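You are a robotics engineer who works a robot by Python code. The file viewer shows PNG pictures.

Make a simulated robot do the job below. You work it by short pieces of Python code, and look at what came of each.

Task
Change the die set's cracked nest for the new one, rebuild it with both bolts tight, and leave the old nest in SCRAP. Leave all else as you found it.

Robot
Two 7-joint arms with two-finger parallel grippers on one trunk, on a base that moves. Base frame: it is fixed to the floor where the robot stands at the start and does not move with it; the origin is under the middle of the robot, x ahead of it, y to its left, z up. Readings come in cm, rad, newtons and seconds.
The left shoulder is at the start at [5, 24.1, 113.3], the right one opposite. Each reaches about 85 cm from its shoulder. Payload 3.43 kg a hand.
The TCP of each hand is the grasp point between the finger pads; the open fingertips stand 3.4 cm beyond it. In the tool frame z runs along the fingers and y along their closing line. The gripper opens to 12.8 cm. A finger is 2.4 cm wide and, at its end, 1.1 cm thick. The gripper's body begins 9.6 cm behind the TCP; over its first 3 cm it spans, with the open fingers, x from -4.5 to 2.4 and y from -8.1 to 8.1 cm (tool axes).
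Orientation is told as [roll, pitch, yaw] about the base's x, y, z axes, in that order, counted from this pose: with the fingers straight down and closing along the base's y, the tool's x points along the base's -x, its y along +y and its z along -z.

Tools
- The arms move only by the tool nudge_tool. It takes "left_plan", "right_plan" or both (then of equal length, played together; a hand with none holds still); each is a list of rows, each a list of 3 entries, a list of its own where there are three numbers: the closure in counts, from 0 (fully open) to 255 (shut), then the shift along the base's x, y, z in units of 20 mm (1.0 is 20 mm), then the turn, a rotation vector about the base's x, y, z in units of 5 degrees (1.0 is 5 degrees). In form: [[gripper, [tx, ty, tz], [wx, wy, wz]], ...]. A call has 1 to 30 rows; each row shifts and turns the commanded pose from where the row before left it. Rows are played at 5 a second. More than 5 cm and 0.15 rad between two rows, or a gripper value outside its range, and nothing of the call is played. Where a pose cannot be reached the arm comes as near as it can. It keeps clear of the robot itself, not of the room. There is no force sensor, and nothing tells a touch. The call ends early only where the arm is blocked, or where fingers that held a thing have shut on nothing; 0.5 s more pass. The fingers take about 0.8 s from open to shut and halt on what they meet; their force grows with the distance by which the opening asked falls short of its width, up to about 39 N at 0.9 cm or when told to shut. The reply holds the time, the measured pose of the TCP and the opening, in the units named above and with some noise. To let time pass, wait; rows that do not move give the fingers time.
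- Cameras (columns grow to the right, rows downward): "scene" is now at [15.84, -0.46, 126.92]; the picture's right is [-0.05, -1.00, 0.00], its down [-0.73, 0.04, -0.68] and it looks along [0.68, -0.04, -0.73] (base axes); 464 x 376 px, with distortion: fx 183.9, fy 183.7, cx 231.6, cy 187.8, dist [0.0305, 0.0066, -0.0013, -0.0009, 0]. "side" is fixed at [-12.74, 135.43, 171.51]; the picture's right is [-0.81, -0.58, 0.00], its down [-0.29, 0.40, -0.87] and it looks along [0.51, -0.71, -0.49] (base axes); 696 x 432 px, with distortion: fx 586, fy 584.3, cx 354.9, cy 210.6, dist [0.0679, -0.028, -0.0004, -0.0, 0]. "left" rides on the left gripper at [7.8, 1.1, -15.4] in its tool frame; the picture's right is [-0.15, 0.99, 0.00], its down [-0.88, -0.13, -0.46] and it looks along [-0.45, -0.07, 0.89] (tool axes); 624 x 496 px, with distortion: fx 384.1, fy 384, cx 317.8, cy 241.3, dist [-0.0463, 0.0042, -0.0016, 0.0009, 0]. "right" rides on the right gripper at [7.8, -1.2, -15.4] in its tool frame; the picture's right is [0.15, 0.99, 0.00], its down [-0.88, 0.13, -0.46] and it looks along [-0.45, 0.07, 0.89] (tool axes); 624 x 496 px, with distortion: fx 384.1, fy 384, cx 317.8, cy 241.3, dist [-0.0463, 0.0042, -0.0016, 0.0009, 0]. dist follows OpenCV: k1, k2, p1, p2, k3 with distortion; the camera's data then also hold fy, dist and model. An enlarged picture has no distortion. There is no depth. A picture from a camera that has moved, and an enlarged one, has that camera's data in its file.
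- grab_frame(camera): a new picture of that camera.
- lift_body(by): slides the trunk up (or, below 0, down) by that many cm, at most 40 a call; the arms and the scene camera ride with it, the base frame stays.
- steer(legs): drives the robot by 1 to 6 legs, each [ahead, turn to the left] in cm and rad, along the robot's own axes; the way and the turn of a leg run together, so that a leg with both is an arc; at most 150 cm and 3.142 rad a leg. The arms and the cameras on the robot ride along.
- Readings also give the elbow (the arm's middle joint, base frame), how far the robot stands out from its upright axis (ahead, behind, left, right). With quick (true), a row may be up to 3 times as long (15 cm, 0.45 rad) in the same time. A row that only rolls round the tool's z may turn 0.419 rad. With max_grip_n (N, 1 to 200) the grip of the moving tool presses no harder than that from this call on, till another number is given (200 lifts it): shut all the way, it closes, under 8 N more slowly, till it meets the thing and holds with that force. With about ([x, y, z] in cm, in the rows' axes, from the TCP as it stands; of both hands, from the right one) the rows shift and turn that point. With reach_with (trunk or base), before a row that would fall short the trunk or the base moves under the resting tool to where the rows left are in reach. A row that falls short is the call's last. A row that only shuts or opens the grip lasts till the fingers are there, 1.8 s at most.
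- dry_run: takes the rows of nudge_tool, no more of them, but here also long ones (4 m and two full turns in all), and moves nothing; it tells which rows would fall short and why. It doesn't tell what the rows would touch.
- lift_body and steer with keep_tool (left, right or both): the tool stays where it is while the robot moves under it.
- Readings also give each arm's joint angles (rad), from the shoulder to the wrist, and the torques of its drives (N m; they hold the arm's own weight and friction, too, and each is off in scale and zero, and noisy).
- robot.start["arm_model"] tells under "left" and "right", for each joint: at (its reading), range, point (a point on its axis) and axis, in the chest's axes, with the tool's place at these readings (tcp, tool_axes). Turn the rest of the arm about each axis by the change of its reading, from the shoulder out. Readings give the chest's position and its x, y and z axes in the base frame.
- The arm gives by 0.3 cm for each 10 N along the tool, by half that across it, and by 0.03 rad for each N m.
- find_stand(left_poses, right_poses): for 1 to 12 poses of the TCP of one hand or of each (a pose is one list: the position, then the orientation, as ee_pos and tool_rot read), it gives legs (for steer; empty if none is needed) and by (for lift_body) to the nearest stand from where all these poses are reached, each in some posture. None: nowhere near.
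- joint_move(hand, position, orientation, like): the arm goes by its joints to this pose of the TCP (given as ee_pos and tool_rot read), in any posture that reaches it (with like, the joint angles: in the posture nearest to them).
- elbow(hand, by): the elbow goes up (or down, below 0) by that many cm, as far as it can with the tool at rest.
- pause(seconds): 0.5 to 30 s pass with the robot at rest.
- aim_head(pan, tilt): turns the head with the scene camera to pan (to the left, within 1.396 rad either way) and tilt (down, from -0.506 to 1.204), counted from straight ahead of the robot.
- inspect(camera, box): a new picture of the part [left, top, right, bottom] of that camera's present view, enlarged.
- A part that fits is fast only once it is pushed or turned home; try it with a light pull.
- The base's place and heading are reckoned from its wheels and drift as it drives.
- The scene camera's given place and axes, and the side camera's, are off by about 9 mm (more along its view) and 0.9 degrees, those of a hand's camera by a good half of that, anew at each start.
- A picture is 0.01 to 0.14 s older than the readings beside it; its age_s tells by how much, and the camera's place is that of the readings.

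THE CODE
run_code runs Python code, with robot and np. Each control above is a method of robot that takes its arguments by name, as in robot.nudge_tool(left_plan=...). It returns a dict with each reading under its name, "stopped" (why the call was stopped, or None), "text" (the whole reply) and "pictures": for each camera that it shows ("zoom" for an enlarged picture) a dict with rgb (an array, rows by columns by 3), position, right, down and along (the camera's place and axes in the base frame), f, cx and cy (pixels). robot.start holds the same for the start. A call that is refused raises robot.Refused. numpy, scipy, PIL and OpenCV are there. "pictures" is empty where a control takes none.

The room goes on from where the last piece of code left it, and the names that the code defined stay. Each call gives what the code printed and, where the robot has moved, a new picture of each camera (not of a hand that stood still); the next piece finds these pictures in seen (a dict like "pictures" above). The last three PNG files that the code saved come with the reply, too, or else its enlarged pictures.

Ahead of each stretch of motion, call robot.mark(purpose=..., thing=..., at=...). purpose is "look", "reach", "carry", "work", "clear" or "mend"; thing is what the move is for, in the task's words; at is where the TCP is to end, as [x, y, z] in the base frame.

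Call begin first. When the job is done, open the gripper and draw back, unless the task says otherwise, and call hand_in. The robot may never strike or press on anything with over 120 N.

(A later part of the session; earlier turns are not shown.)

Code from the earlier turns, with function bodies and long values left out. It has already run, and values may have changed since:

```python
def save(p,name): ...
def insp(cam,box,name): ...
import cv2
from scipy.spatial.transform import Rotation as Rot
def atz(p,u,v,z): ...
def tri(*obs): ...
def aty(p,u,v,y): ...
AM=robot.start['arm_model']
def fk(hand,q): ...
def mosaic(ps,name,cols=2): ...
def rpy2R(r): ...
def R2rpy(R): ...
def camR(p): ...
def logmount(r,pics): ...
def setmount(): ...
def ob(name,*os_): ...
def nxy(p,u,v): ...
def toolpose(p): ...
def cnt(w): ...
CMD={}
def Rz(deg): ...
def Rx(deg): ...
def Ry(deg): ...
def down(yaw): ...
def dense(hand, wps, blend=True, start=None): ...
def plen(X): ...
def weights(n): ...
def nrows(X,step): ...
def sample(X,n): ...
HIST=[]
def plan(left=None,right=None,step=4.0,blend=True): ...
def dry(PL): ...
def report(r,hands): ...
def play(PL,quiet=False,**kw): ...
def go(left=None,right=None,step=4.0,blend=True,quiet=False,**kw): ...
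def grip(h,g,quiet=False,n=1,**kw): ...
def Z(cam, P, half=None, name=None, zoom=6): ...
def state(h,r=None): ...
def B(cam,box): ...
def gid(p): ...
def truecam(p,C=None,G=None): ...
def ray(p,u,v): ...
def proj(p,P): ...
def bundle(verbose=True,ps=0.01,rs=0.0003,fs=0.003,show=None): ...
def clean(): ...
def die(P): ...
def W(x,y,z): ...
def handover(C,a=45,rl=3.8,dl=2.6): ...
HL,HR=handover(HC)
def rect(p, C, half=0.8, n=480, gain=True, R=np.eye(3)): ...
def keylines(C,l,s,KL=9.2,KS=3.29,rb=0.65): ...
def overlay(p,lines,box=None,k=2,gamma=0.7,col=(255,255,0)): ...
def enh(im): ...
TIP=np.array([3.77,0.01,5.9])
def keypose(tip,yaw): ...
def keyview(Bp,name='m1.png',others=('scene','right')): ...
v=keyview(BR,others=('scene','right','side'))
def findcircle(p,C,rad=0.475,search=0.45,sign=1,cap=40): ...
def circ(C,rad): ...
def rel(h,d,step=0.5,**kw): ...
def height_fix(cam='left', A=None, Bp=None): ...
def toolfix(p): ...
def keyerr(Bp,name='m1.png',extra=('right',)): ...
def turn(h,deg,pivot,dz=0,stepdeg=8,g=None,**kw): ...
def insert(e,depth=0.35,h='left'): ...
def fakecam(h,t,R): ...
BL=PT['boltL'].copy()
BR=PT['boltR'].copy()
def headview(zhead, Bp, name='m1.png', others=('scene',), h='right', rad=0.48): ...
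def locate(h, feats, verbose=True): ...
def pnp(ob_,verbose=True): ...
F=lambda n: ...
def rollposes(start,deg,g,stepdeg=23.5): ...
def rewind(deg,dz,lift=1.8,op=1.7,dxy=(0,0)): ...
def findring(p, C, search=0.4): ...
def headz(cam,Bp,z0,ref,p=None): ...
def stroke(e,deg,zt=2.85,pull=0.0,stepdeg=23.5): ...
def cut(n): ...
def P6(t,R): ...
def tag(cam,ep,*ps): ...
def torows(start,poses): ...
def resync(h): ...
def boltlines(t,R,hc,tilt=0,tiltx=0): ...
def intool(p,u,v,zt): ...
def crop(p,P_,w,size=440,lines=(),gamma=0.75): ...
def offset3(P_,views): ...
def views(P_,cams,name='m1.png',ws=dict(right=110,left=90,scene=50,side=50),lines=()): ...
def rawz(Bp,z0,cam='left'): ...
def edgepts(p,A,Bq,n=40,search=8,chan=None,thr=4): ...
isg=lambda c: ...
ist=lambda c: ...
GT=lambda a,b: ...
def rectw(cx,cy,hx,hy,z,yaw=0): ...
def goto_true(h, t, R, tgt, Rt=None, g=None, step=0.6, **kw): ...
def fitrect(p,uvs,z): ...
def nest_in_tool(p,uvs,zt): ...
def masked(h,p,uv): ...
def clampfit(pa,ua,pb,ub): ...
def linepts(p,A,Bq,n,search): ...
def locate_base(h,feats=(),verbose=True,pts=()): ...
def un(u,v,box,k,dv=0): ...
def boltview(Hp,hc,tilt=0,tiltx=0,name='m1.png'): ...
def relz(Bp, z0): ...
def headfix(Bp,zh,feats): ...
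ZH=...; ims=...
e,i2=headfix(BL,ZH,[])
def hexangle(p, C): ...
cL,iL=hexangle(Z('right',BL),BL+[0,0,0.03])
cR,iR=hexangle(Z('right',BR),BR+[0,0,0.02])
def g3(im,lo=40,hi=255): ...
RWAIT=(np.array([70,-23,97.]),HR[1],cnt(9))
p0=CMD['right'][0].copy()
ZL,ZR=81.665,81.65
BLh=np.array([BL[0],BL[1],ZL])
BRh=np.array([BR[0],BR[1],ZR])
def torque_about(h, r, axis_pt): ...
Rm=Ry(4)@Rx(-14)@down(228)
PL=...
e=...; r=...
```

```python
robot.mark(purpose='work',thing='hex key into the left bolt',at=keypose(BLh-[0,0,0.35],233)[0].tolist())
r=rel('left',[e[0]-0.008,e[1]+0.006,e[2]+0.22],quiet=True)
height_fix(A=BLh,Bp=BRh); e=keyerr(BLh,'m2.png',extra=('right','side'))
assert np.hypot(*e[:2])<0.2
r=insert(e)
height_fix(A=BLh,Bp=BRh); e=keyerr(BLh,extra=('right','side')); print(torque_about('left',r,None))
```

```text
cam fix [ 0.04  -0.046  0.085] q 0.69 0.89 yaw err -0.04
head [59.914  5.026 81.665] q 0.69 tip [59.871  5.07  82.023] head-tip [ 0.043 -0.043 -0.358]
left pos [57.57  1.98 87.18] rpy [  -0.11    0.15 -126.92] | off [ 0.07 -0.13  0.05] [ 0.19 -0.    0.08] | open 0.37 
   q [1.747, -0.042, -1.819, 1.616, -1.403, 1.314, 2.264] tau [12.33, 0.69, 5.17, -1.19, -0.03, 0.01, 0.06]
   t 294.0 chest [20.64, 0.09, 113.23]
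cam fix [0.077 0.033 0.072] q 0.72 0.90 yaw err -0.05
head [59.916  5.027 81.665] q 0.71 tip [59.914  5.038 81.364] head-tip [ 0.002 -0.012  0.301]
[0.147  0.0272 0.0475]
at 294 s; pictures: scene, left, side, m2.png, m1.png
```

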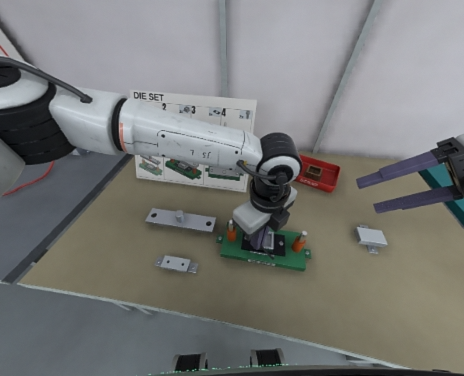

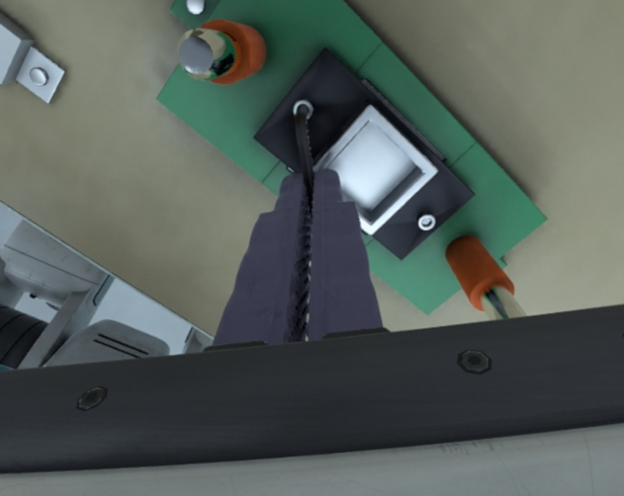

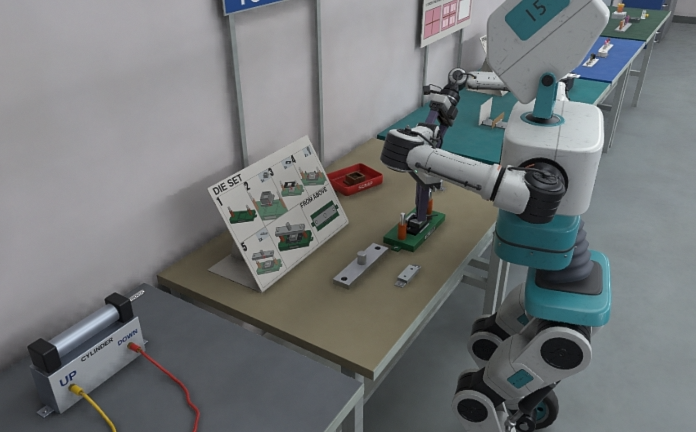

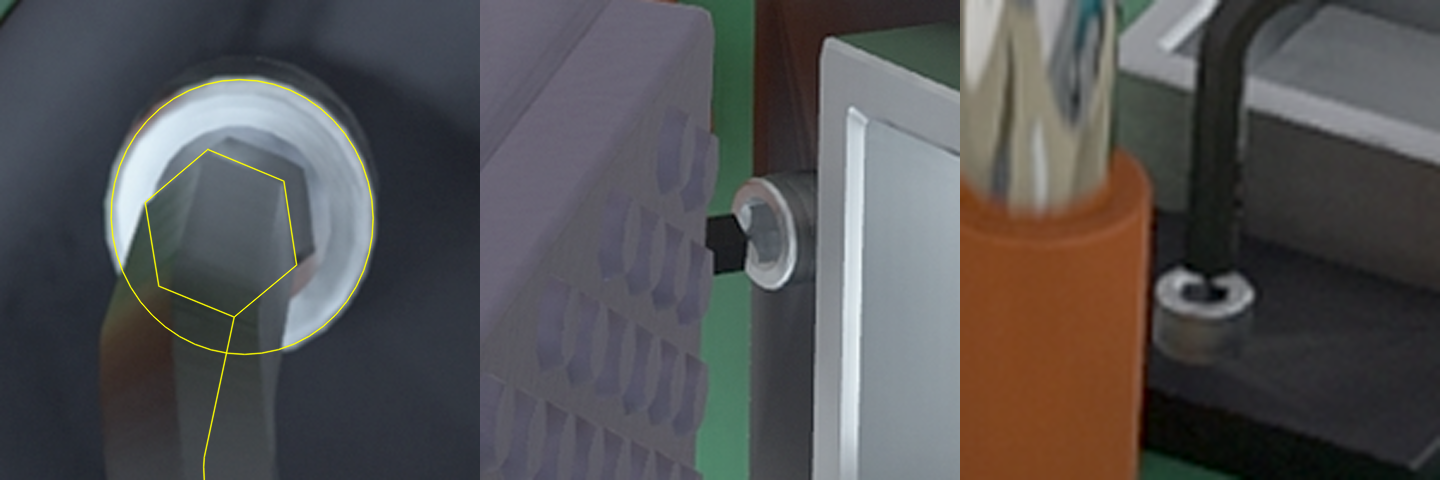

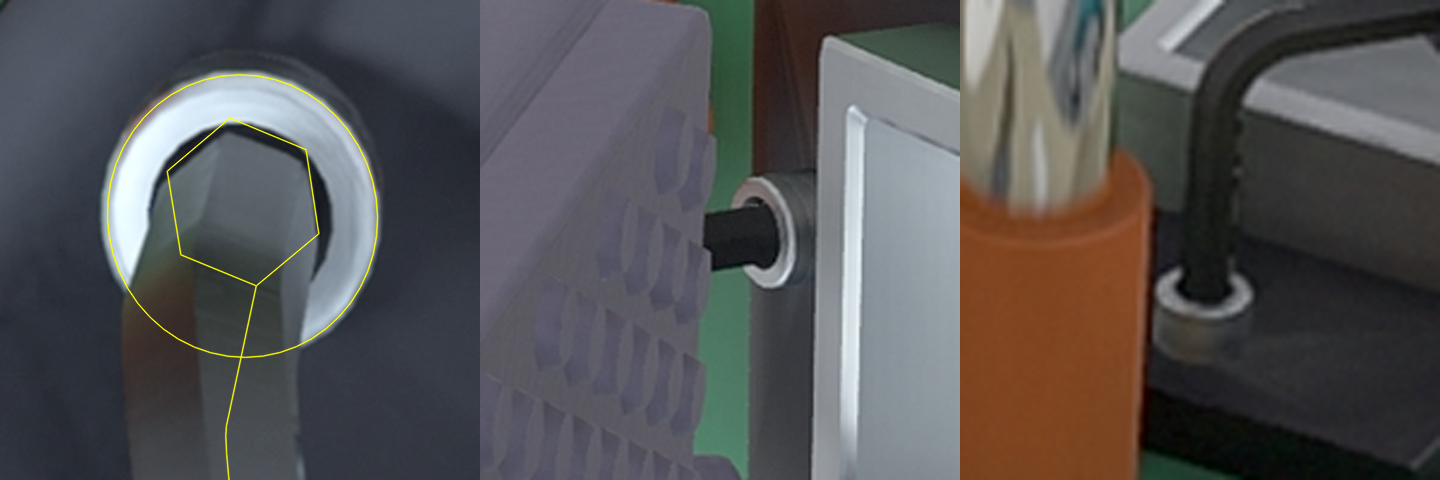

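```python
def yawnow(h='left'): return np.degrees(R2rpy(CMD[h][1])[2])
def tstep(deg,dz=0,stepdeg=6):
    r=turn('left',deg,TIP,dz=dz,stepdeg=stepdeg,quiet=True); w=torque_about('left',r,None); t,R=state('left')
    lag=np.degrees(Rot.from_matrix(R@CMD['left'][1].T).as_rotvec())
    print('yaw %.1f  F %.1f %.1f  T %.2f'%(yawnow(),*w),'lag',lag.round(2),'open',r['left_opening'],'tau',r['left_joint torques'],'q2 q7',r['left_joint angles'][1],r['left_joint angles'][6]); return w[2]
robot.mark(purpose='work',thing='tighten the left bolt with the hex key',at=keypose(BLh-[0,0,0.38],140)[0].tolist())
T=tstep(-45,-0.06,8)
for k in range(4):
    if abs(T)>0.2: break
    T=tstep(-12,-0.003)
e=keyerr(BLh-[0,0,0.02],extra=('right','side'))
```

```text
yaw -172.0  F 0.4 1.5  T -0.02 lag [-0.17 -0.32  0.17] open 0.37 tau [11.58, 1.12, 5.2, -0.93, -0.06, 0.44, 0.05] q2 q7 0.061 1.515
yaw 176.0  F -0.0 1.3  T -0.07 lag [-0.21 -0.19 -0.09] open 0.37 tau [12.15, 1.51, 6.15, -0.43, 0.03, 0.37, -0.01] q2 q7 0.089 1.295
yaw 164.0  F 0.4 0.8  T 0.00 lag [-0.21 -0.37 -0.13] open 0.37 tau [11.84, 1.3, 5.29, -0.33, -0.09, 0.25, 0.05] q2 q7 0.113 1.073
yaw 152.0  F 1.1 0.6  T 0.02 lag [ 0.3   0.07 -0.18] open 0.37 tau [12.63, 0.59, 5.12, -0.41, -0.31, 0.19, 0.08] q2 q7 0.127 0.843
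yaw 140.0  F -0.4 1.9  T 0.01 lag [ 0.17 -0.   -0.12] open 0.37 tau [13.24, 0.84, 5.45, -0.62, 0.12, 0.55, 0.05] q2 q7 0.145 0.613
head [60.03   5.011 81.645] q 0.70 tip [60.046  5.008 81.4  ] head-tip [-0.017  0.003  0.245]
at 299 s; pictures: scene, left, side, m1.png
```

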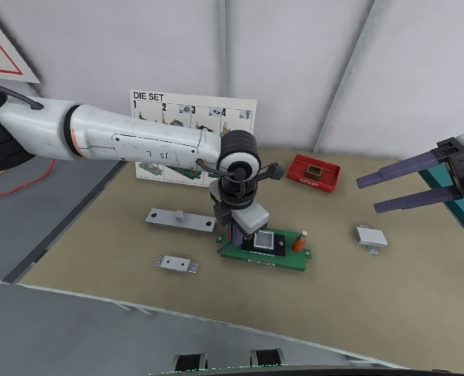

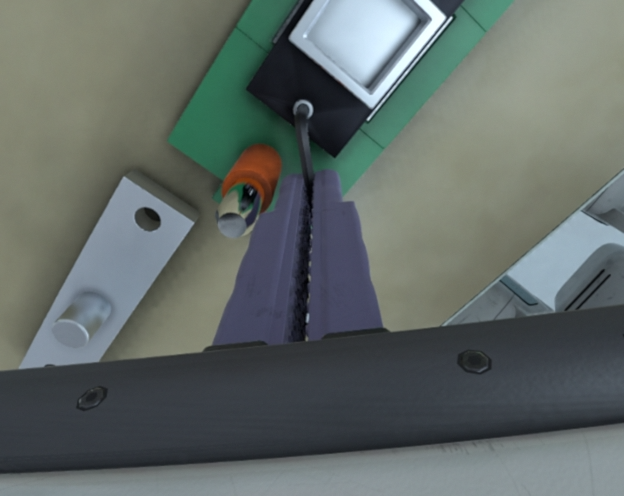

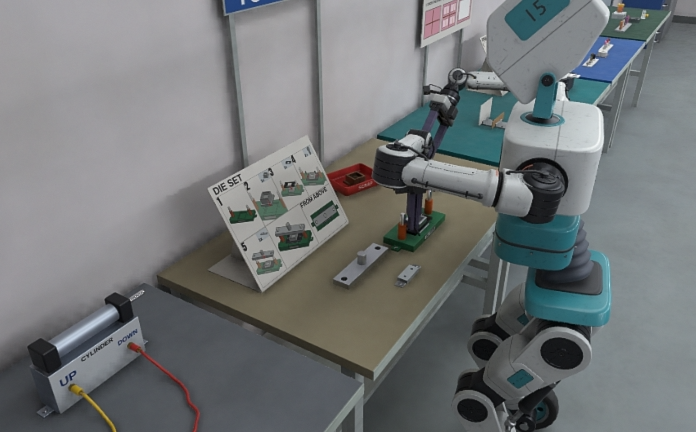

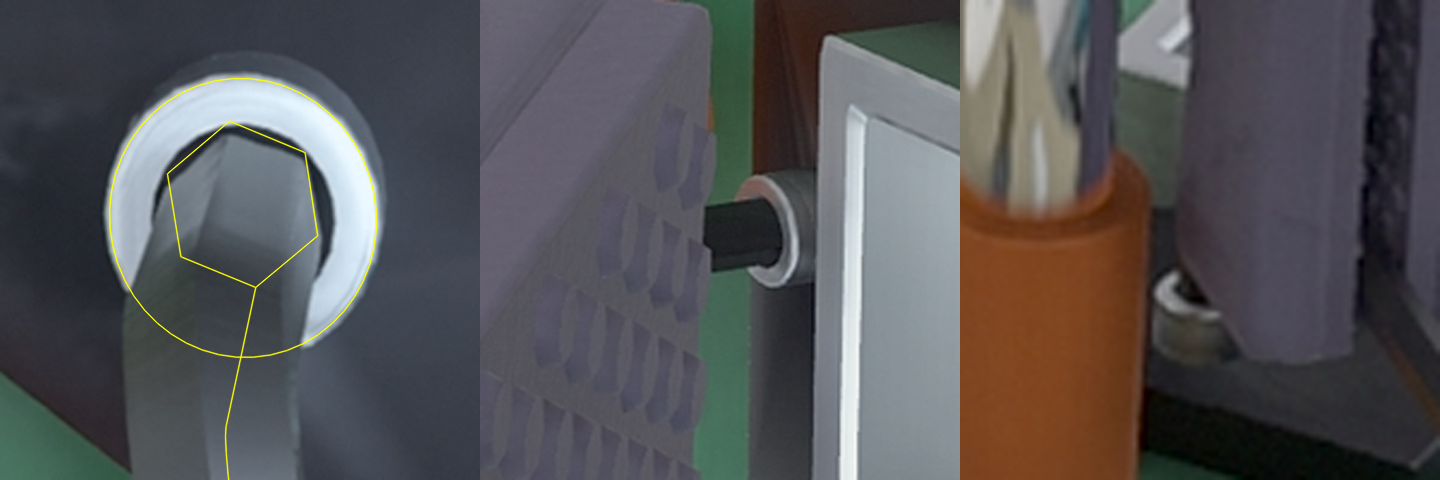

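```python
BLh[2]=ZL-0.025
robot.mark(purpose='carry',thing='hex key to the right bolt',at=keypose(BRh,132)[0].tolist())
p0=CMD['left'][0].copy(); OFFK=(p0+CMD['left'][1]@TIP-BLh)*[1,1,0]; print(OFFK)
wp=[(p0+[0,0,3.0],None),keypose(BRh+OFFK+[0,0,2.8],132),keypose(BRh+OFFK+[0,0,0.35],132)]
dry(plan(left=wp+[keypose(BRh-[0,0,0.35],y_) for y_ in (132,90,45,0,-20)],step=6,blend=False))
r=go(left=wp,step=1.6,blend=1.0)
t,R=locate_base('left',[F('tabR')]); e=keyerr(BRh,extra=('right','side'))
```

```text
[-0.1418  0.0859 -0.    ]
18 rows; left hand would fall short: row 16, 17, 18 (row 16: the arm would meet the robot's body; short by 0.3 cm and 0.07 rad; no clear posture reaches the last pose from here; it does with the tool turned by [-0.244, 0.087, 0.0] rad about the base axes; with reach_with the robot looks for a place from which the rows are in reach)
left pos [57.82 -1.61 88.16] rpy [ -0.17   0.12 131.96] | off [ 0.01 -0.16  0.26] [ 0.03 -0.2  -0.03] | open 0.38 
   q [1.686, -0.134, -1.733, 1.515, -1.447, 1.401, 0.515] tau [12.7, 0.59, 6.25, -0.54, -0.08, -0.04, 0.06]
   t 301.7 chest [20.66, 0.09, 113.23]
fix [ 0.104  0.108 -0.19  -0.001  0.    -0.   ] pts [65  9 35 10 12 18] med 0.2 feat []
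head [60.459 -4.34  81.65 ] q 0.71 tip [60.446 -4.323 82.073] head-tip [ 0.013 -0.017 -0.423]
at 302 s; pictures: scene, left, side, m1.png
```

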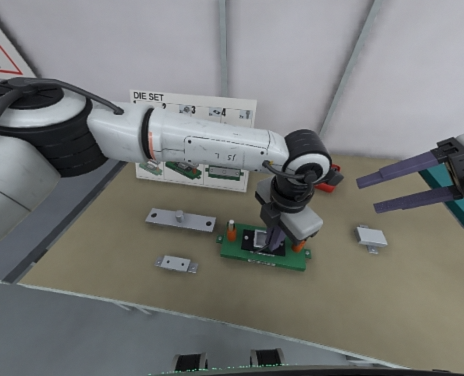

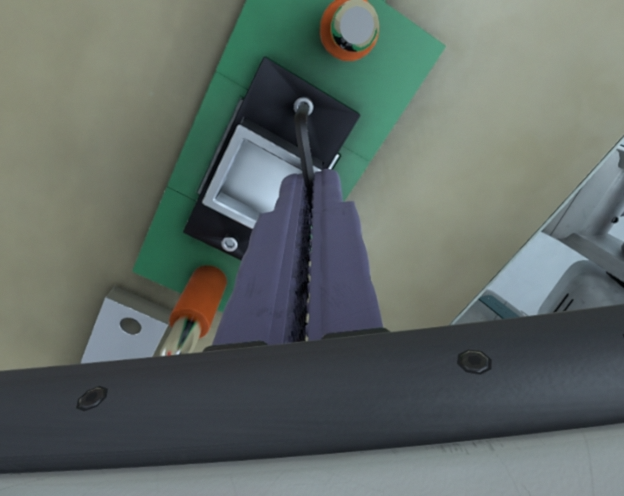

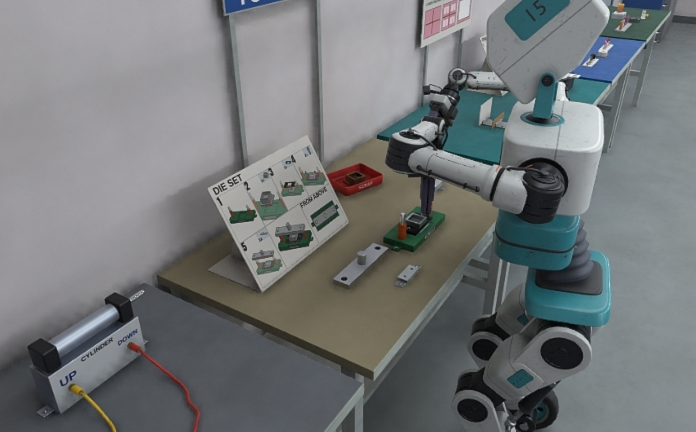

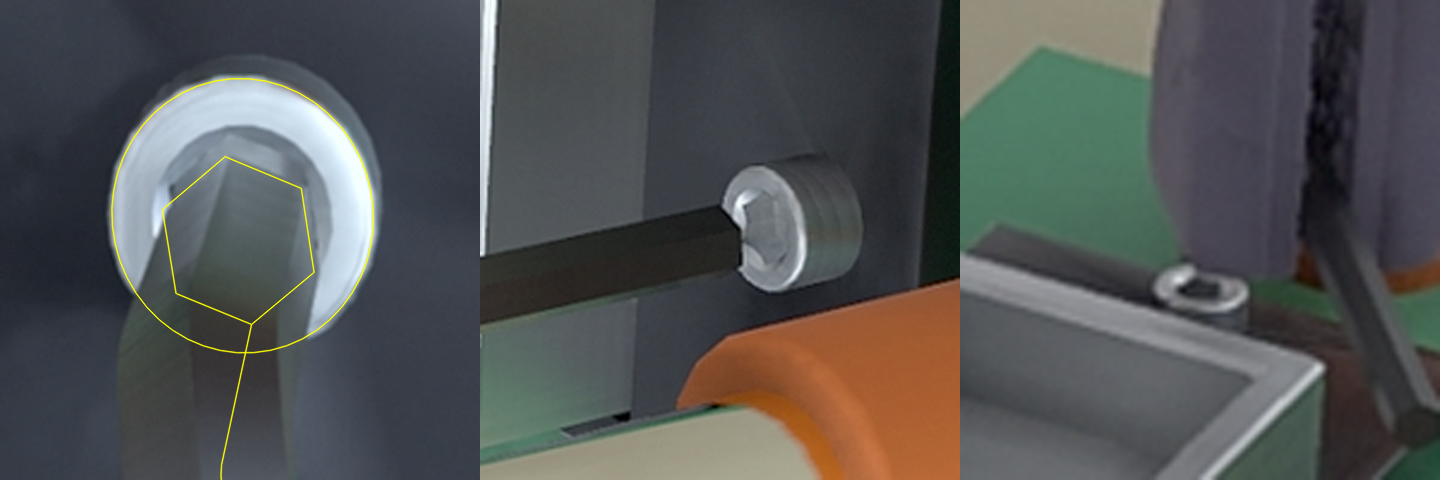

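```python
robot.mark(purpose='work',thing='tighten the right bolt with the hex key',at=keypose(BRh-[0,0,0.38],45)[0].tolist())
r=insert(e,0.37)
t,R=locate_base('left',[F('tabR')]); e=keyerr(BRh,'m2.png',extra=('right','side'))
assert e[2]>0.25 and np.hypot(*e[:2])<0.06
T=tstep(-36,-0.02,8)
while abs(T)<0.15 and yawnow()>30:
    T=tstep(-12,-0.003)
e=keyerr(BRh-[0,0,0.02],extra=('right','side'))
```

```text
left pos [57.89 -1.46 87.22] rpy [ -0.13   0.19 131.83] | off [0.06 0.01 0.11] [-0.06 -0.22 -0.17] | open 0.37 
   q [1.681, -0.14, -1.758, 1.511, -1.45, 1.375, 0.513] tau [11.13, 1.48, 5.48, -1.5, -0.38, -0.35, -0.01]
   t 302.8 chest [20.45, 0.1, 113.4]
fix [ 0.062 -0.044 -0.021 -0.     0.001  0.001] pts [65  9 34 10 12 18] med 0.26 feat []
head [60.462 -4.336 81.65 ] q 0.70 tip [60.464 -4.335 81.307] head-tip [-0.001 -0.001  0.343]
yaw 96.0  F -1.1 -1.5  T 0.07 lag [ 0.28  0.13 -0.1 ] open 0.38 tau [12.47, -0.36, 5.99, 0.08, 0.34, -0.44, 0.05] q2 q7 -0.134 -0.194
yaw 84.0  F 0.7 -1.7  T -0.05 lag [-0.14  0.18  0.15] open 0.37 tau [12.02, 0.69, 6.0, -0.28, -0.18, -0.51, 0.01] q2 q7 -0.138 -0.429
yaw 72.0  F -0.3 -1.1  T -0.02 lag [0.13 0.16 0.  ] open 0.37 tau [12.5, -0.5, 5.76, 0.09, 0.1, -0.33, 0.01] q2 q7 -0.155 -0.667
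yaw 60.0  F -0.4 -1.3  T -0.01 lag [ 0.   -0.04  0.  ] open 0.37 tau [12.33, 0.28, 5.3, 0.03, 0.16, -0.36, 0.03] q2 q7 -0.173 -0.895
yaw 48.0  F -1.4 -0.3  T 0.05 lag [ 0.05  0.04 -0.16] open 0.37 tau [13.21, 0.4, 5.69, 0.2, 0.41, -0.03, 0.05] q2 q7 -0.194 -1.129
yaw 36.0  F -0.7 0.4  T -0.05 lag [-0.1   0.14 -0.04] open 0.38 tau [12.68, 1.0, 6.01, -0.06, 0.17, 0.14, -0.06] q2 q7 -0.218 -1.354
yaw 24.0  F -1.6 -0.2  T 0.00 lag [ 0.13 -0.06 -0.12] open 0.38 tau [13.16, -0.58, 5.89, 0.1, 0.47, 0.0, 0.02] q2 q7 -0.251 -1.58
head [60.445 -4.42  81.63 ] q 0.71 tip [60.445 -4.389 81.196] head-tip [ 0.    -0.03   0.434]
at 309 s; pictures: scene, left, side, m2.png, m1.png
```

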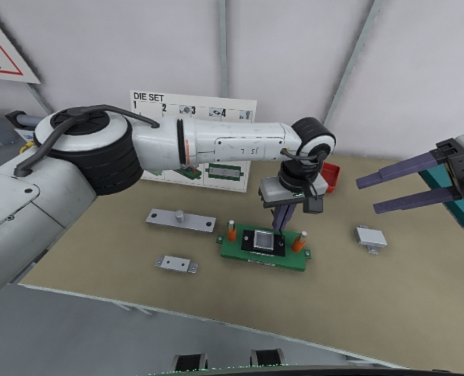

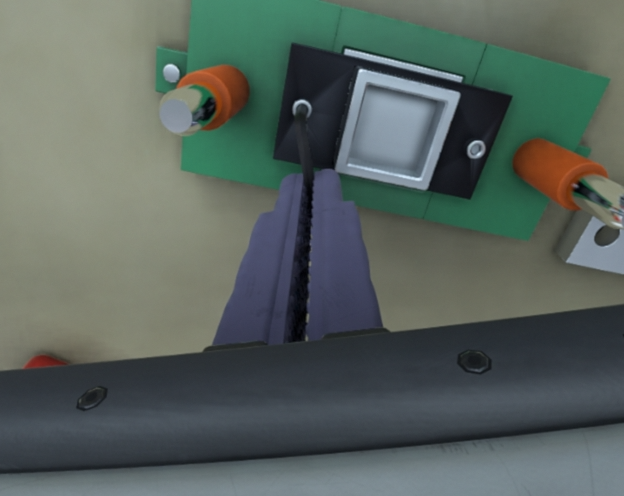

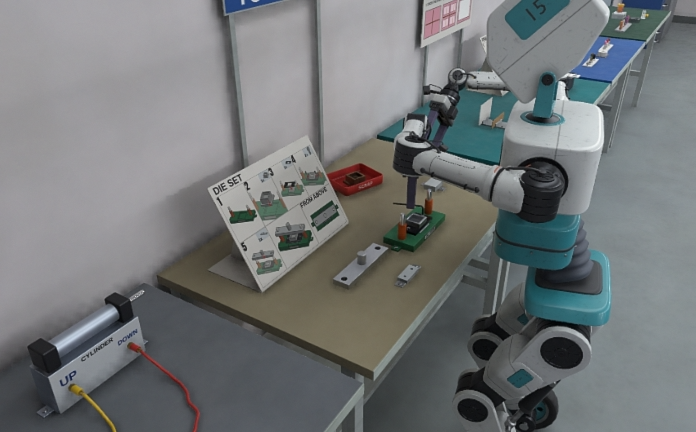

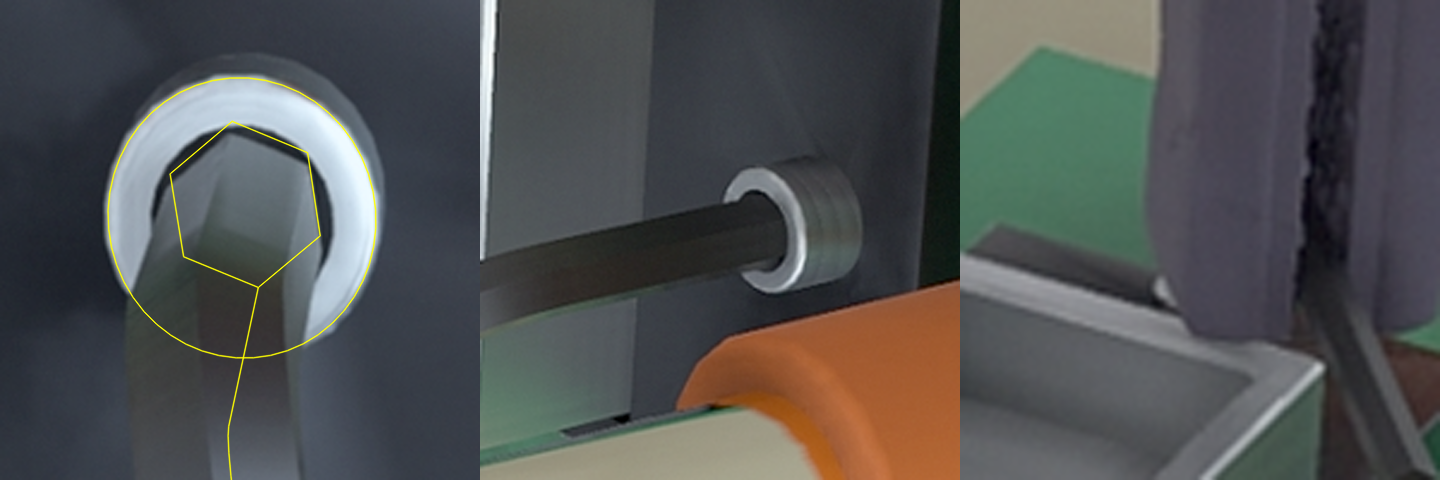

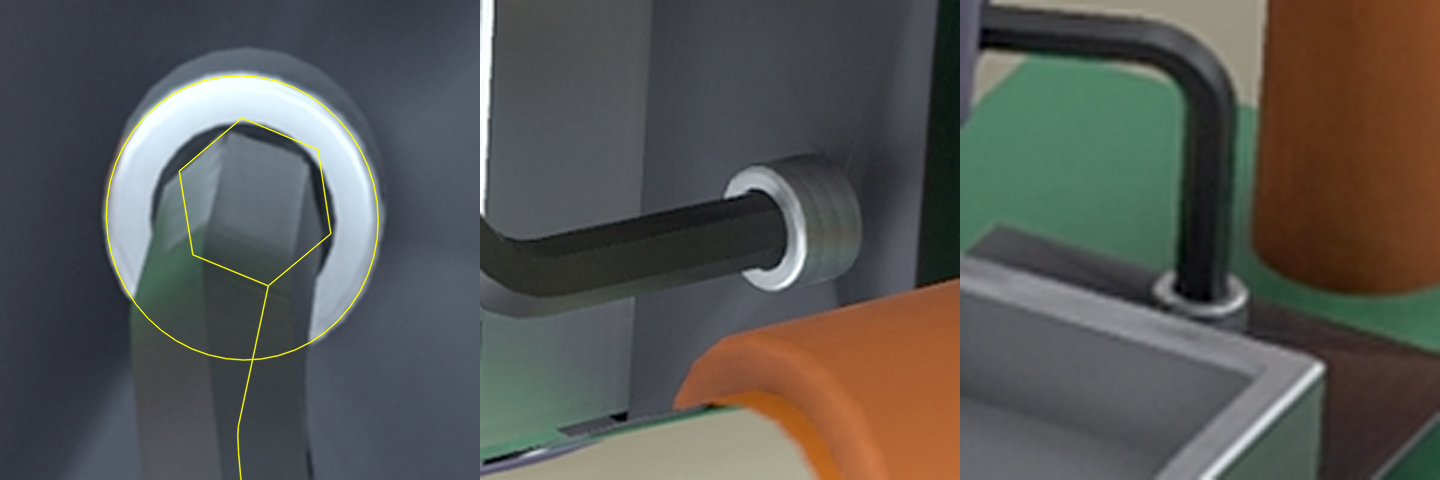

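```python
p0,R0_,g0=CMD['left'];c=p0+R0_@TIP
dry({'left':[(c-Rz(-a)@R0_@TIP,Rz(-a)@R0_,255) for a in range(3,61,3)]})
sv=Z('side',BR+[0,0,0.8]); print(sv['cx'],sv['cy'],v['side']['cx'],v['side']['cy']) if isinstance(v,dict) else print('no ref')
mosaic([overlay(v['side'],[],[315,205,385,255],9),overlay(sv,[],[315,205,385,255],9)],'m2.png')
```

```text
20 rows; left hand would fall short: row 11, 13, 14, 15, 16, 17, 18, 19, 20 (row 11: the arm would meet the robot's body; short by 0.2 cm and 0.052 rad; no clear posture reaches the last pose from here; it does with the tool turned by [-0.209, 0.157, 0.0] rad about the base axes; with reach_with the robot looks for a place from which the rows are in reach)
-54.7 208.4 -54.7 208.4
at 309 s; pictures: scene, side, m2.png
```

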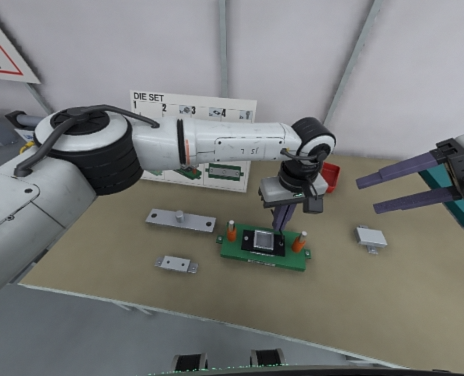

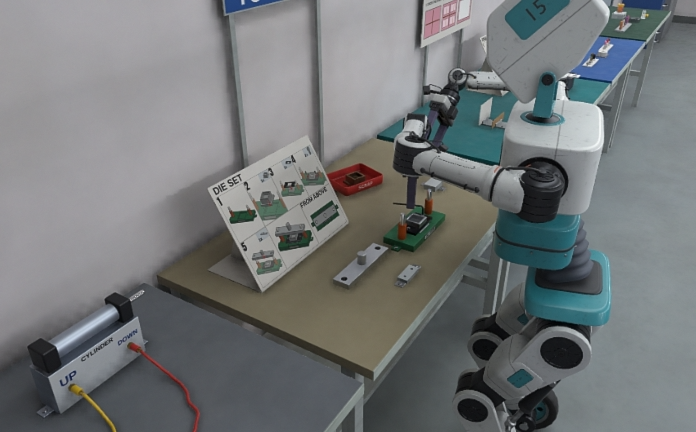

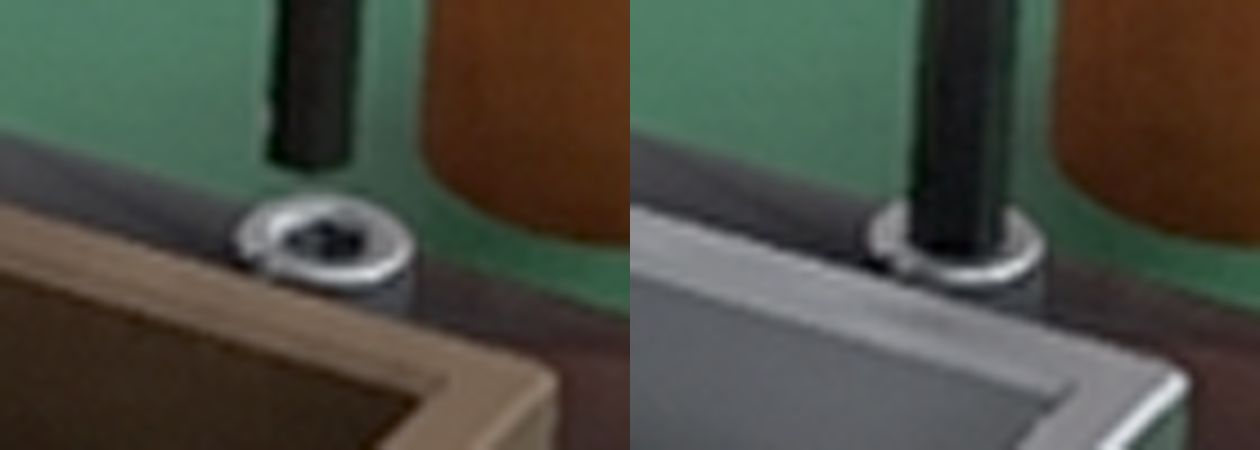

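```python
while abs(T)<0.15 and yawnow()>4:
    T=tstep(-8,-0.002)
e=keyerr(BRh-[0,0,0.03],extra=('right','side'))
```

```text
yaw 16.0  F -0.9 0.1  T 0.00 lag [-0.17 -0.01 -0.14] open 0.38 tau [13.28, -0.84, 5.5, 0.27, 0.25, 0.08, 0.01] q2 q7 -0.267 -1.728
yaw 8.0  F -0.0 -0.7  T -0.00 lag [-0.23 -0.23  0.11] open 0.37 tau [13.2, 0.59, 6.02, -0.24, 0.04, -0.21, 0.04] q2 q7 -0.281 -1.864
yaw 0.0  F -0.9 -0.8  T -0.08 lag [-0.04 -0.24  0.36] open 0.37 tau [11.58, 0.39, 5.5, 0.26, 0.29, -0.2, -0.03] q2 q7 -0.302 -2.002
head [60.492 -4.433 81.62 ] q 0.69 tip [60.49  -4.429 81.268] head-tip [ 0.002 -0.004  0.352]
at 311 s; pictures: scene, left, side, m1.png
```

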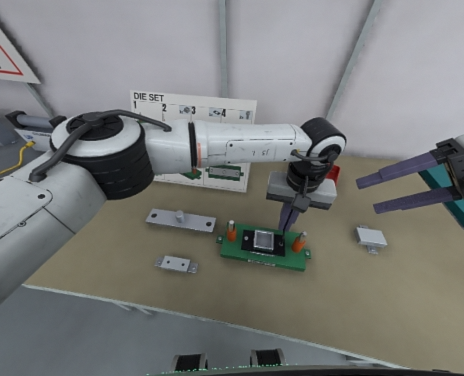

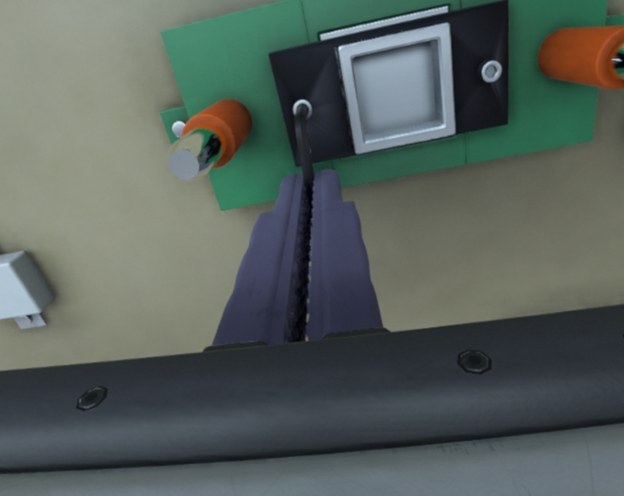

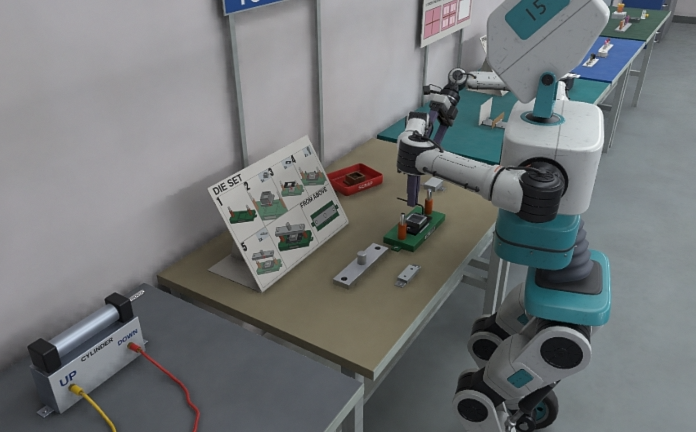

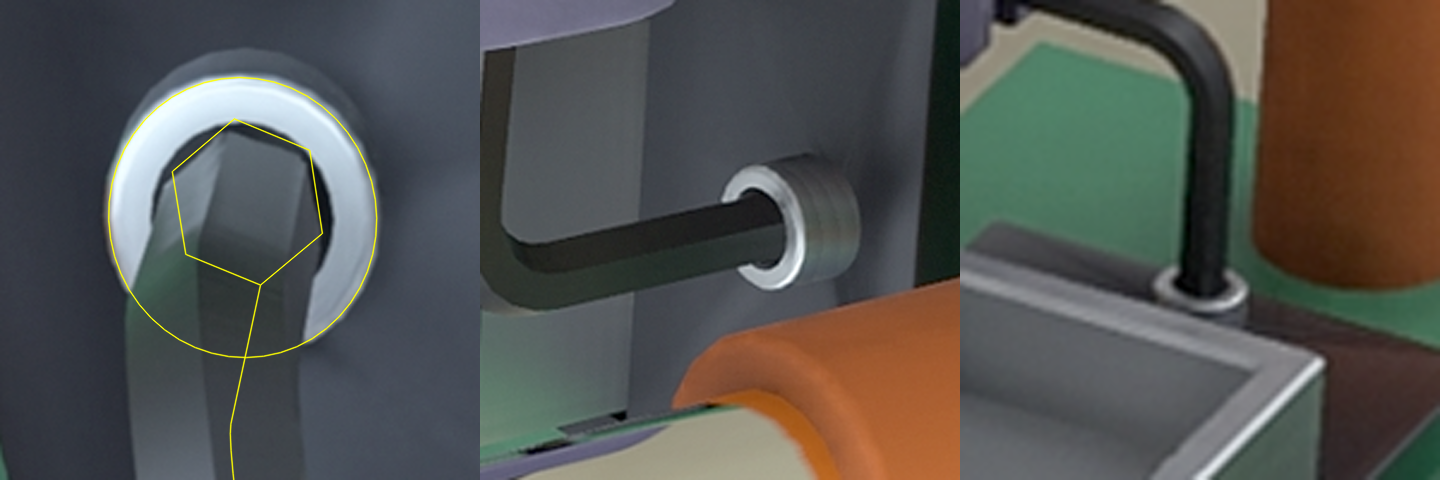

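```python
for c in ['scene','side','left','right']:
    p=robot.grab_frame(camera=c)['pictures'][c]
    globals()['P_'+c]=p
from PIL import Image
mosaic([P_scene['rgb'],P_side['rgb'],P_left['rgb'],P_right['rgb']],'m2.png',2)
ps=views(BRh+[0,0,0.4],['left','right','side'],'m1.png')
print(CMD['left'][0],yawnow(), CMD['left'][0]+CMD['left'][1]@TIP)
for h in HIST[-12:]:
    try: print(h['t'],np.round(np.degrees(h['left_tool_rot'][2]),1),h['left_ee_pos'],torque_about('left',h,None).round(2),h['left_opening'])
    except Exception as e: print(e)
```

```text
[64.1074 -4.287  87.0626] 8.919100429581322e-15 [60.3374 -4.277  81.1626]
301.7 132.3 [57.99, -1.3, 87.93] [ 0.29 -0.15  0.04] 0.38
302.8 132.3 [58.02, -1.27, 87.38] [ 1.23 -1.26 -0.05] 0.37
304.4 96.2 [60.11, -0.37, 87.32] [-1.11 -1.52  0.07] 0.38
305.1 84.4 [60.87, -0.36, 87.18] [ 0.7  -1.7  -0.05] 0.37
305.8 72.4 [61.8, -0.47, 87.19] [-0.26 -1.14 -0.02] 0.37
306.5 60.2 [62.41, -0.87, 87.17] [-0.42 -1.27 -0.01] 0.37
307.2 48.2 [63.07, -1.25, 87.12] [-1.36 -0.26  0.05] 0.37
307.9 36.3 [63.61, -1.8, 87.19] [-0.67  0.39 -0.05] 0.38
308.6 24.2 [63.94, -2.52, 87.14] [-1.58 -0.24  0.  ] 0.38
309.5 16.1 [64.18, -3.03, 87.21] [-0.89  0.13  0.  ] 0.38
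310.4 8.4 [64.19, -3.55, 87.23] [-0.01 -0.72 -0.  ] 0.37
311.1 0.6 [64.27, -4.05, 87.12] [-0.88 -0.83 -0.08] 0.37
at 311 s; pictures: m2.png, m1.png
```

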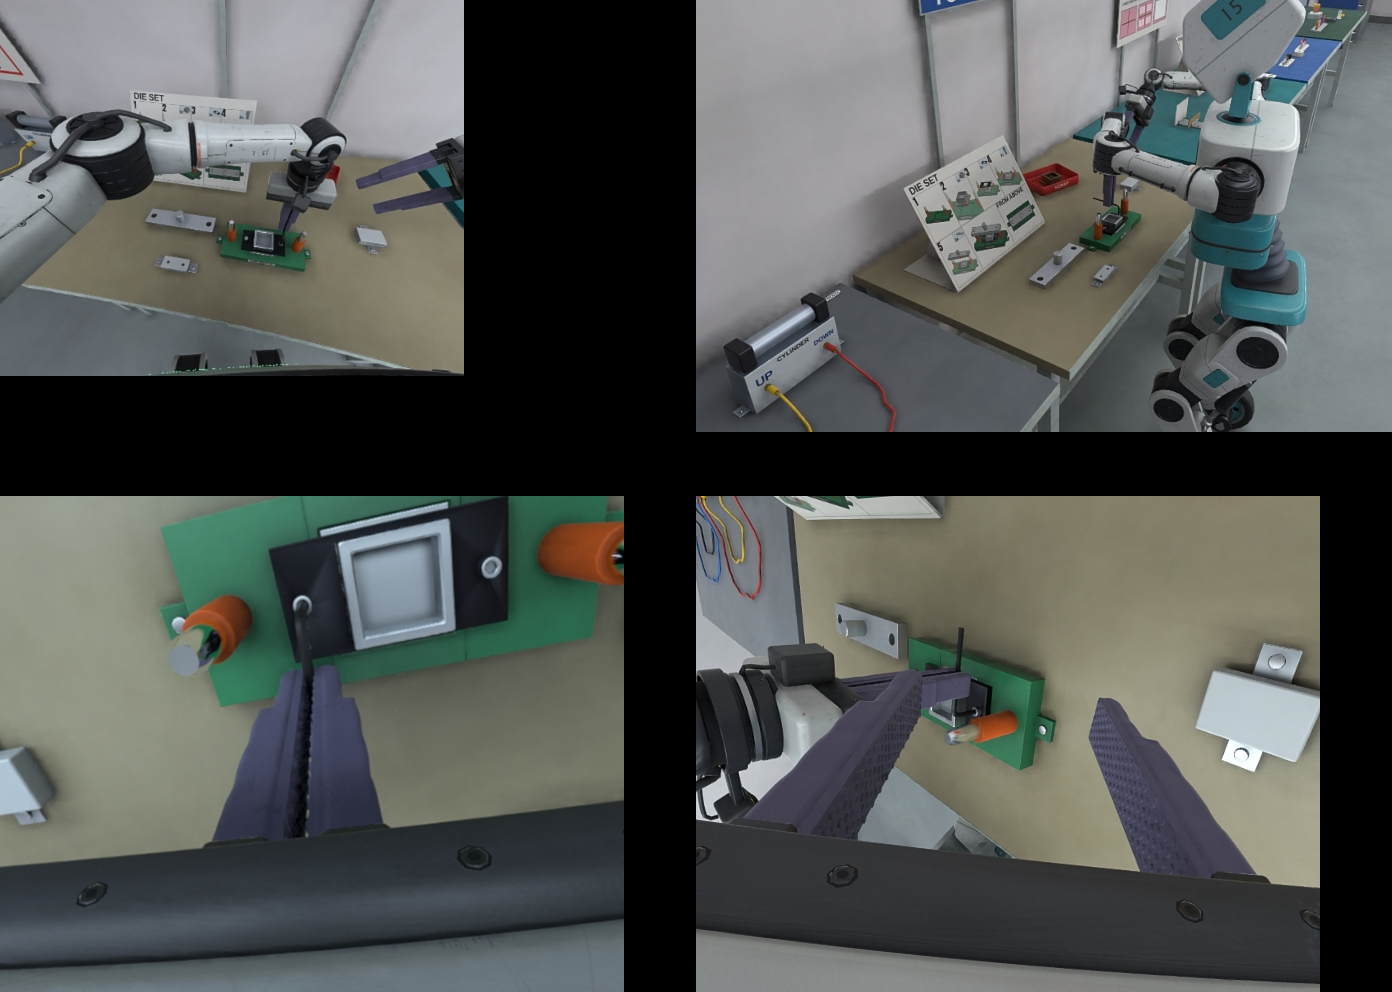

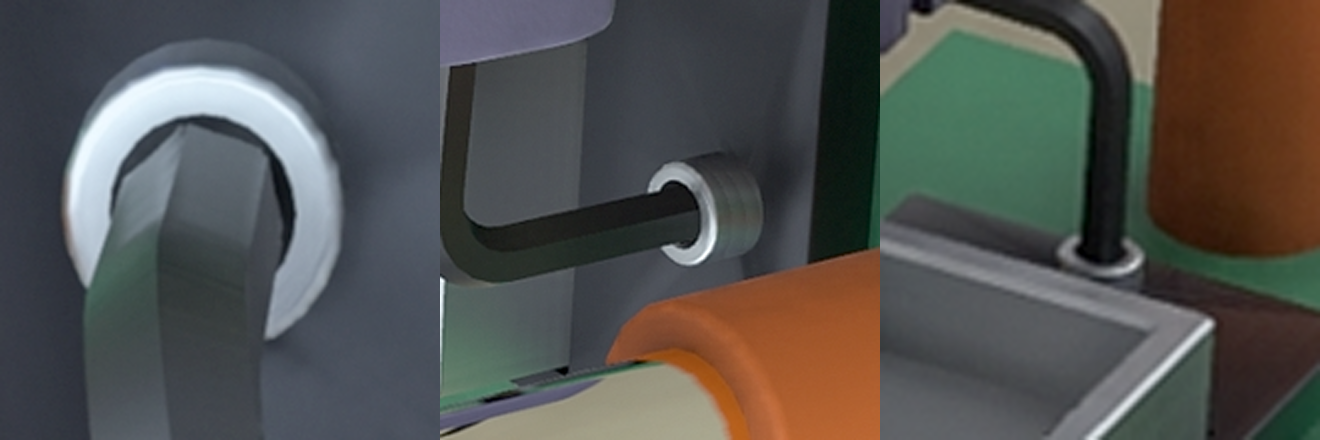

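```python
for i,h in enumerate(HIST):
    if h['left_opening']<0.6 and h['left_ee_pos'][2]<88.2:
        print(i,h['t'],np.round(np.degrees(h['left_tool_rot'][2]),1),h['left_ee_pos'],torque_about('left',h,None).round(2),h['left_opening'])
z=robot.inspect(camera='side',box=[200,125,360,300])['pictures']['zoom']
Image.fromarray(z['rgb']).resize((z['rgb'].shape[1]*2,z['rgb'].shape[0]*2)).save('m1.png')
```

```text
14 27.0 3.2 [64.18, -4.19, 87.88] [-0.03  0.1  -0.02] 0.37
15 28.0 3.2 [64.17, -4.12, 87.29] [ 0.03  0.46 -0.03] 0.38
16 29.3 18.4 [64.06, -3.07, 87.31] [-1.28  0.93  0.05] 0.37
17 31.2 63.4 [62.16, -0.96, 87.16] [-1.91  0.7   0.04] 0.38
18 34.9 -176.5 [56.73, -4.41, 87.09] [-3.02  0.06  0.03] 0.38
19 37.6 -177.0 [56.13, 4.91, 87.89] [0.43 0.03 0.02] 0.38
20 38.7 -176.9 [56.21, 4.86, 87.21] [ 0.33 -0.    0.03] 0.38
21 39.3 -170.9 [56.16, 4.57, 87.22] [1.48 0.56 0.02] 0.37
22 40.1 -164.8 [56.39, 4.21, 87.17] [3.03 0.39 0.04] 0.37
23 42.5 -101.5 [59.22, 1.3, 87.11] [1.88 0.5  0.05] 0.38
117 292.2 -126.6 [57.84, 2.11, 87.98] [0.21 0.2  0.03] 0.37
118 292.8 -126.6 [57.68, 2.27, 87.8] [ 0.18 -0.01 -0.03] 0.37
119 294.0 -126.6 [57.69, 2.28, 87.17] [0.15 0.03 0.05] 0.37
120 295.9 -171.7 [56.16, 4.62, 87.16] [ 0.36  1.47 -0.02] 0.37
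121 296.8 176.3 [56.17, 5.61, 87.25] [-0.04  1.26 -0.07] 0.37
122 297.5 164.3 [56.35, 6.26, 87.15] [0.39 0.82 0.  ] 0.37
123 298.3 152.1 [56.59, 7.12, 87.19] [1.15 0.6  0.02] 0.37
124 299.1 140.2 [57.11, 7.78, 87.2] [-0.36  1.87  0.01] 0.37
125 301.7 132.3 [57.99, -1.3, 87.93] [ 0.29 -0.15  0.04] 0.38
126 302.8 132.3 [58.02, -1.27, 87.38] [ 1.23 -1.26 -0.05] 0.37
127 304.4 96.2 [60.11, -0.37, 87.32] [-1.11 -1.52  0.07] 0.38
128 305.1 84.4 [60.87, -0.36, 87.18] [ 0.7  -1.7  -0.05] 0.37
129 305.8 72.4 [61.8, -0.47, 87.19] [-0.26 -1.14 -0.02] 0.37
130 306.5 60.2 [62.41, -0.87, 87.17] [-0.42 -1.27 -0.01] 0.37
131 307.2 48.2 [63.07, -1.25, 87.12] [-1.36 -0.26  0.05] 0.37
132 307.9 36.3 [63.61, -1.8, 87.19] [-0.67  0.39 -0.05] 0.38
133 308.6 24.2 [63.94, -2.52, 87.14] [-1.58 -0.24  0.  ] 0.38
134 309.5 16.1 [64.18, -3.03, 87.21] [-0.89  0.13  0.  ] 0.38
135 310.4 8.4 [64.19, -3.55, 87.23] [-0.01 -0.72 -0.  ] 0.37
136 311.1 0.6 [64.27, -4.05, 87.12] [-0.88 -0.83 -0.08] 0.37
at 311 s; pictures: m1.png
```

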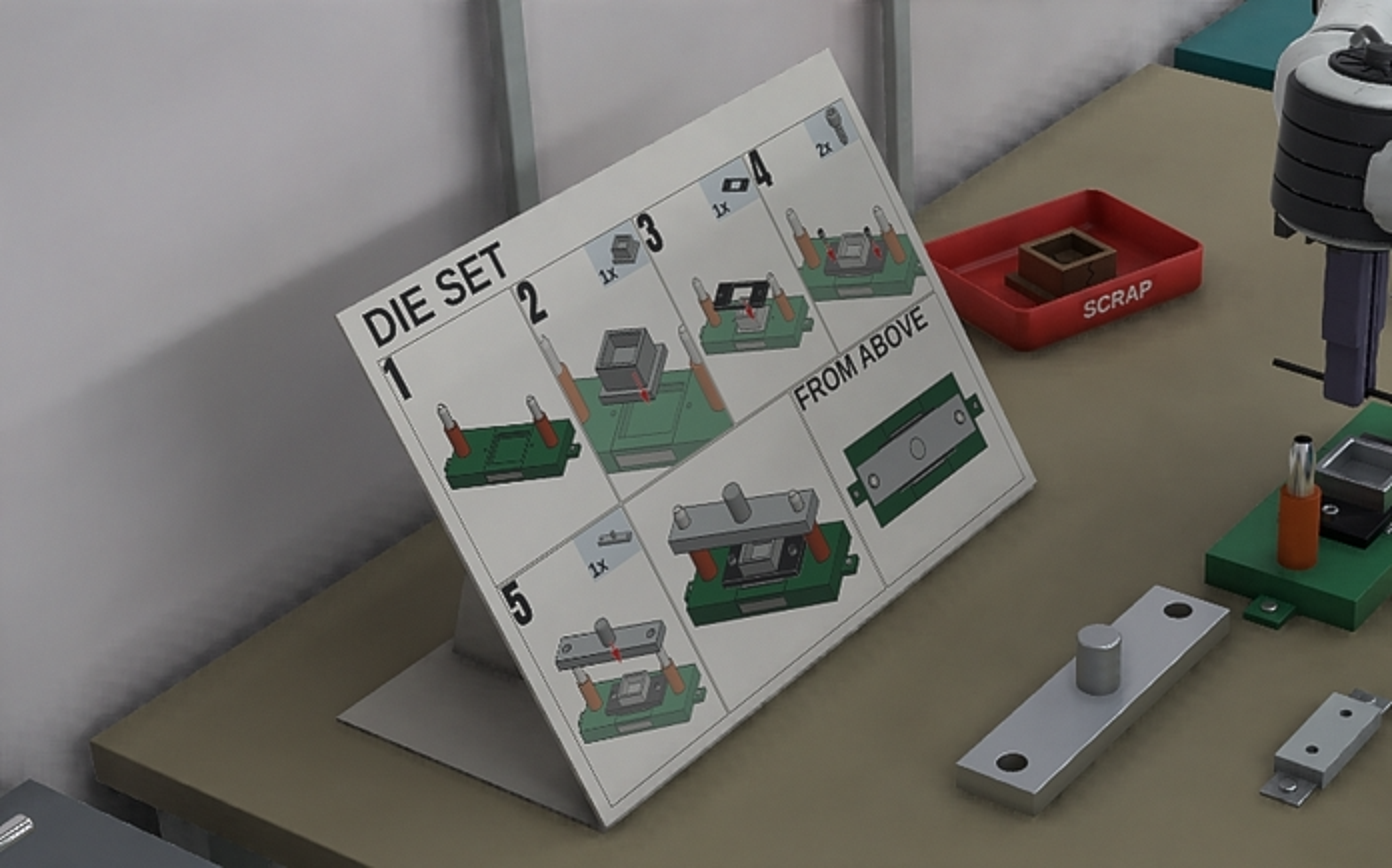

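```python
tip0=CMD['left'][0]+CMD['left'][1]@TIP
def swing(deg,up=0.85,stepdeg=8):
    p0,R0_,g=CMD['left']; c=p0+R0_@TIP
    rows=[(p0+[0,0,up*s],R0_,g) for s in (0.25,0.65,1.0)]
    n=1
    while abs(deg)/weights(n).sum()>stepdeg: n+=1
    u=np.cumsum(weights(n))/weights(n).sum()
    rows+=[(c+[0,0,up]-Rz(deg*s)@R0_@TIP,Rz(deg*s)@R0_,g) for s in u]
    return {'left':rows}
PL=swing(123)
r=dry(PL); print(r['text'][:200] if isinstance(r,dict) else r)
robot.mark(purpose='work',thing='right bolt (re-seat the hex key for the next stroke)',at=[float(x) for x in PL['left'][-1][0]])
r=play(PL)
height_fix(A=BLh,Bp=BRh); e=keyerr(BR,'m1.png',extra=('right','side'))
```

```text
20 rows; every row is in reach
every row is in reach
left pos [58.33 -1.2  88.08] rpy [ -0.19  -0.1  122.83] | off [ 0.04 -0.09  0.16] [ 0.19 -0.11 -0.17] | open 0.37 
   q [1.703, -0.131, -1.749, 1.506, -1.426, 1.386, 0.339] tau [12.78, 1.62, 6.31, -1.26, 0.02, 0.04, 0.06]
   t 315.5 chest [20.62, 0.09, 113.18]
cam fix [ 0.007  0.023 -0.03 ] q 0.25 0.69 yaw err 0.04
head [60.465 -4.344 81.632] q 0.69 tip [60.388 -4.335 82.141] head-tip [ 0.077 -0.01  -0.509]
at 316 s; pictures: scene, left, side, m1.png
```

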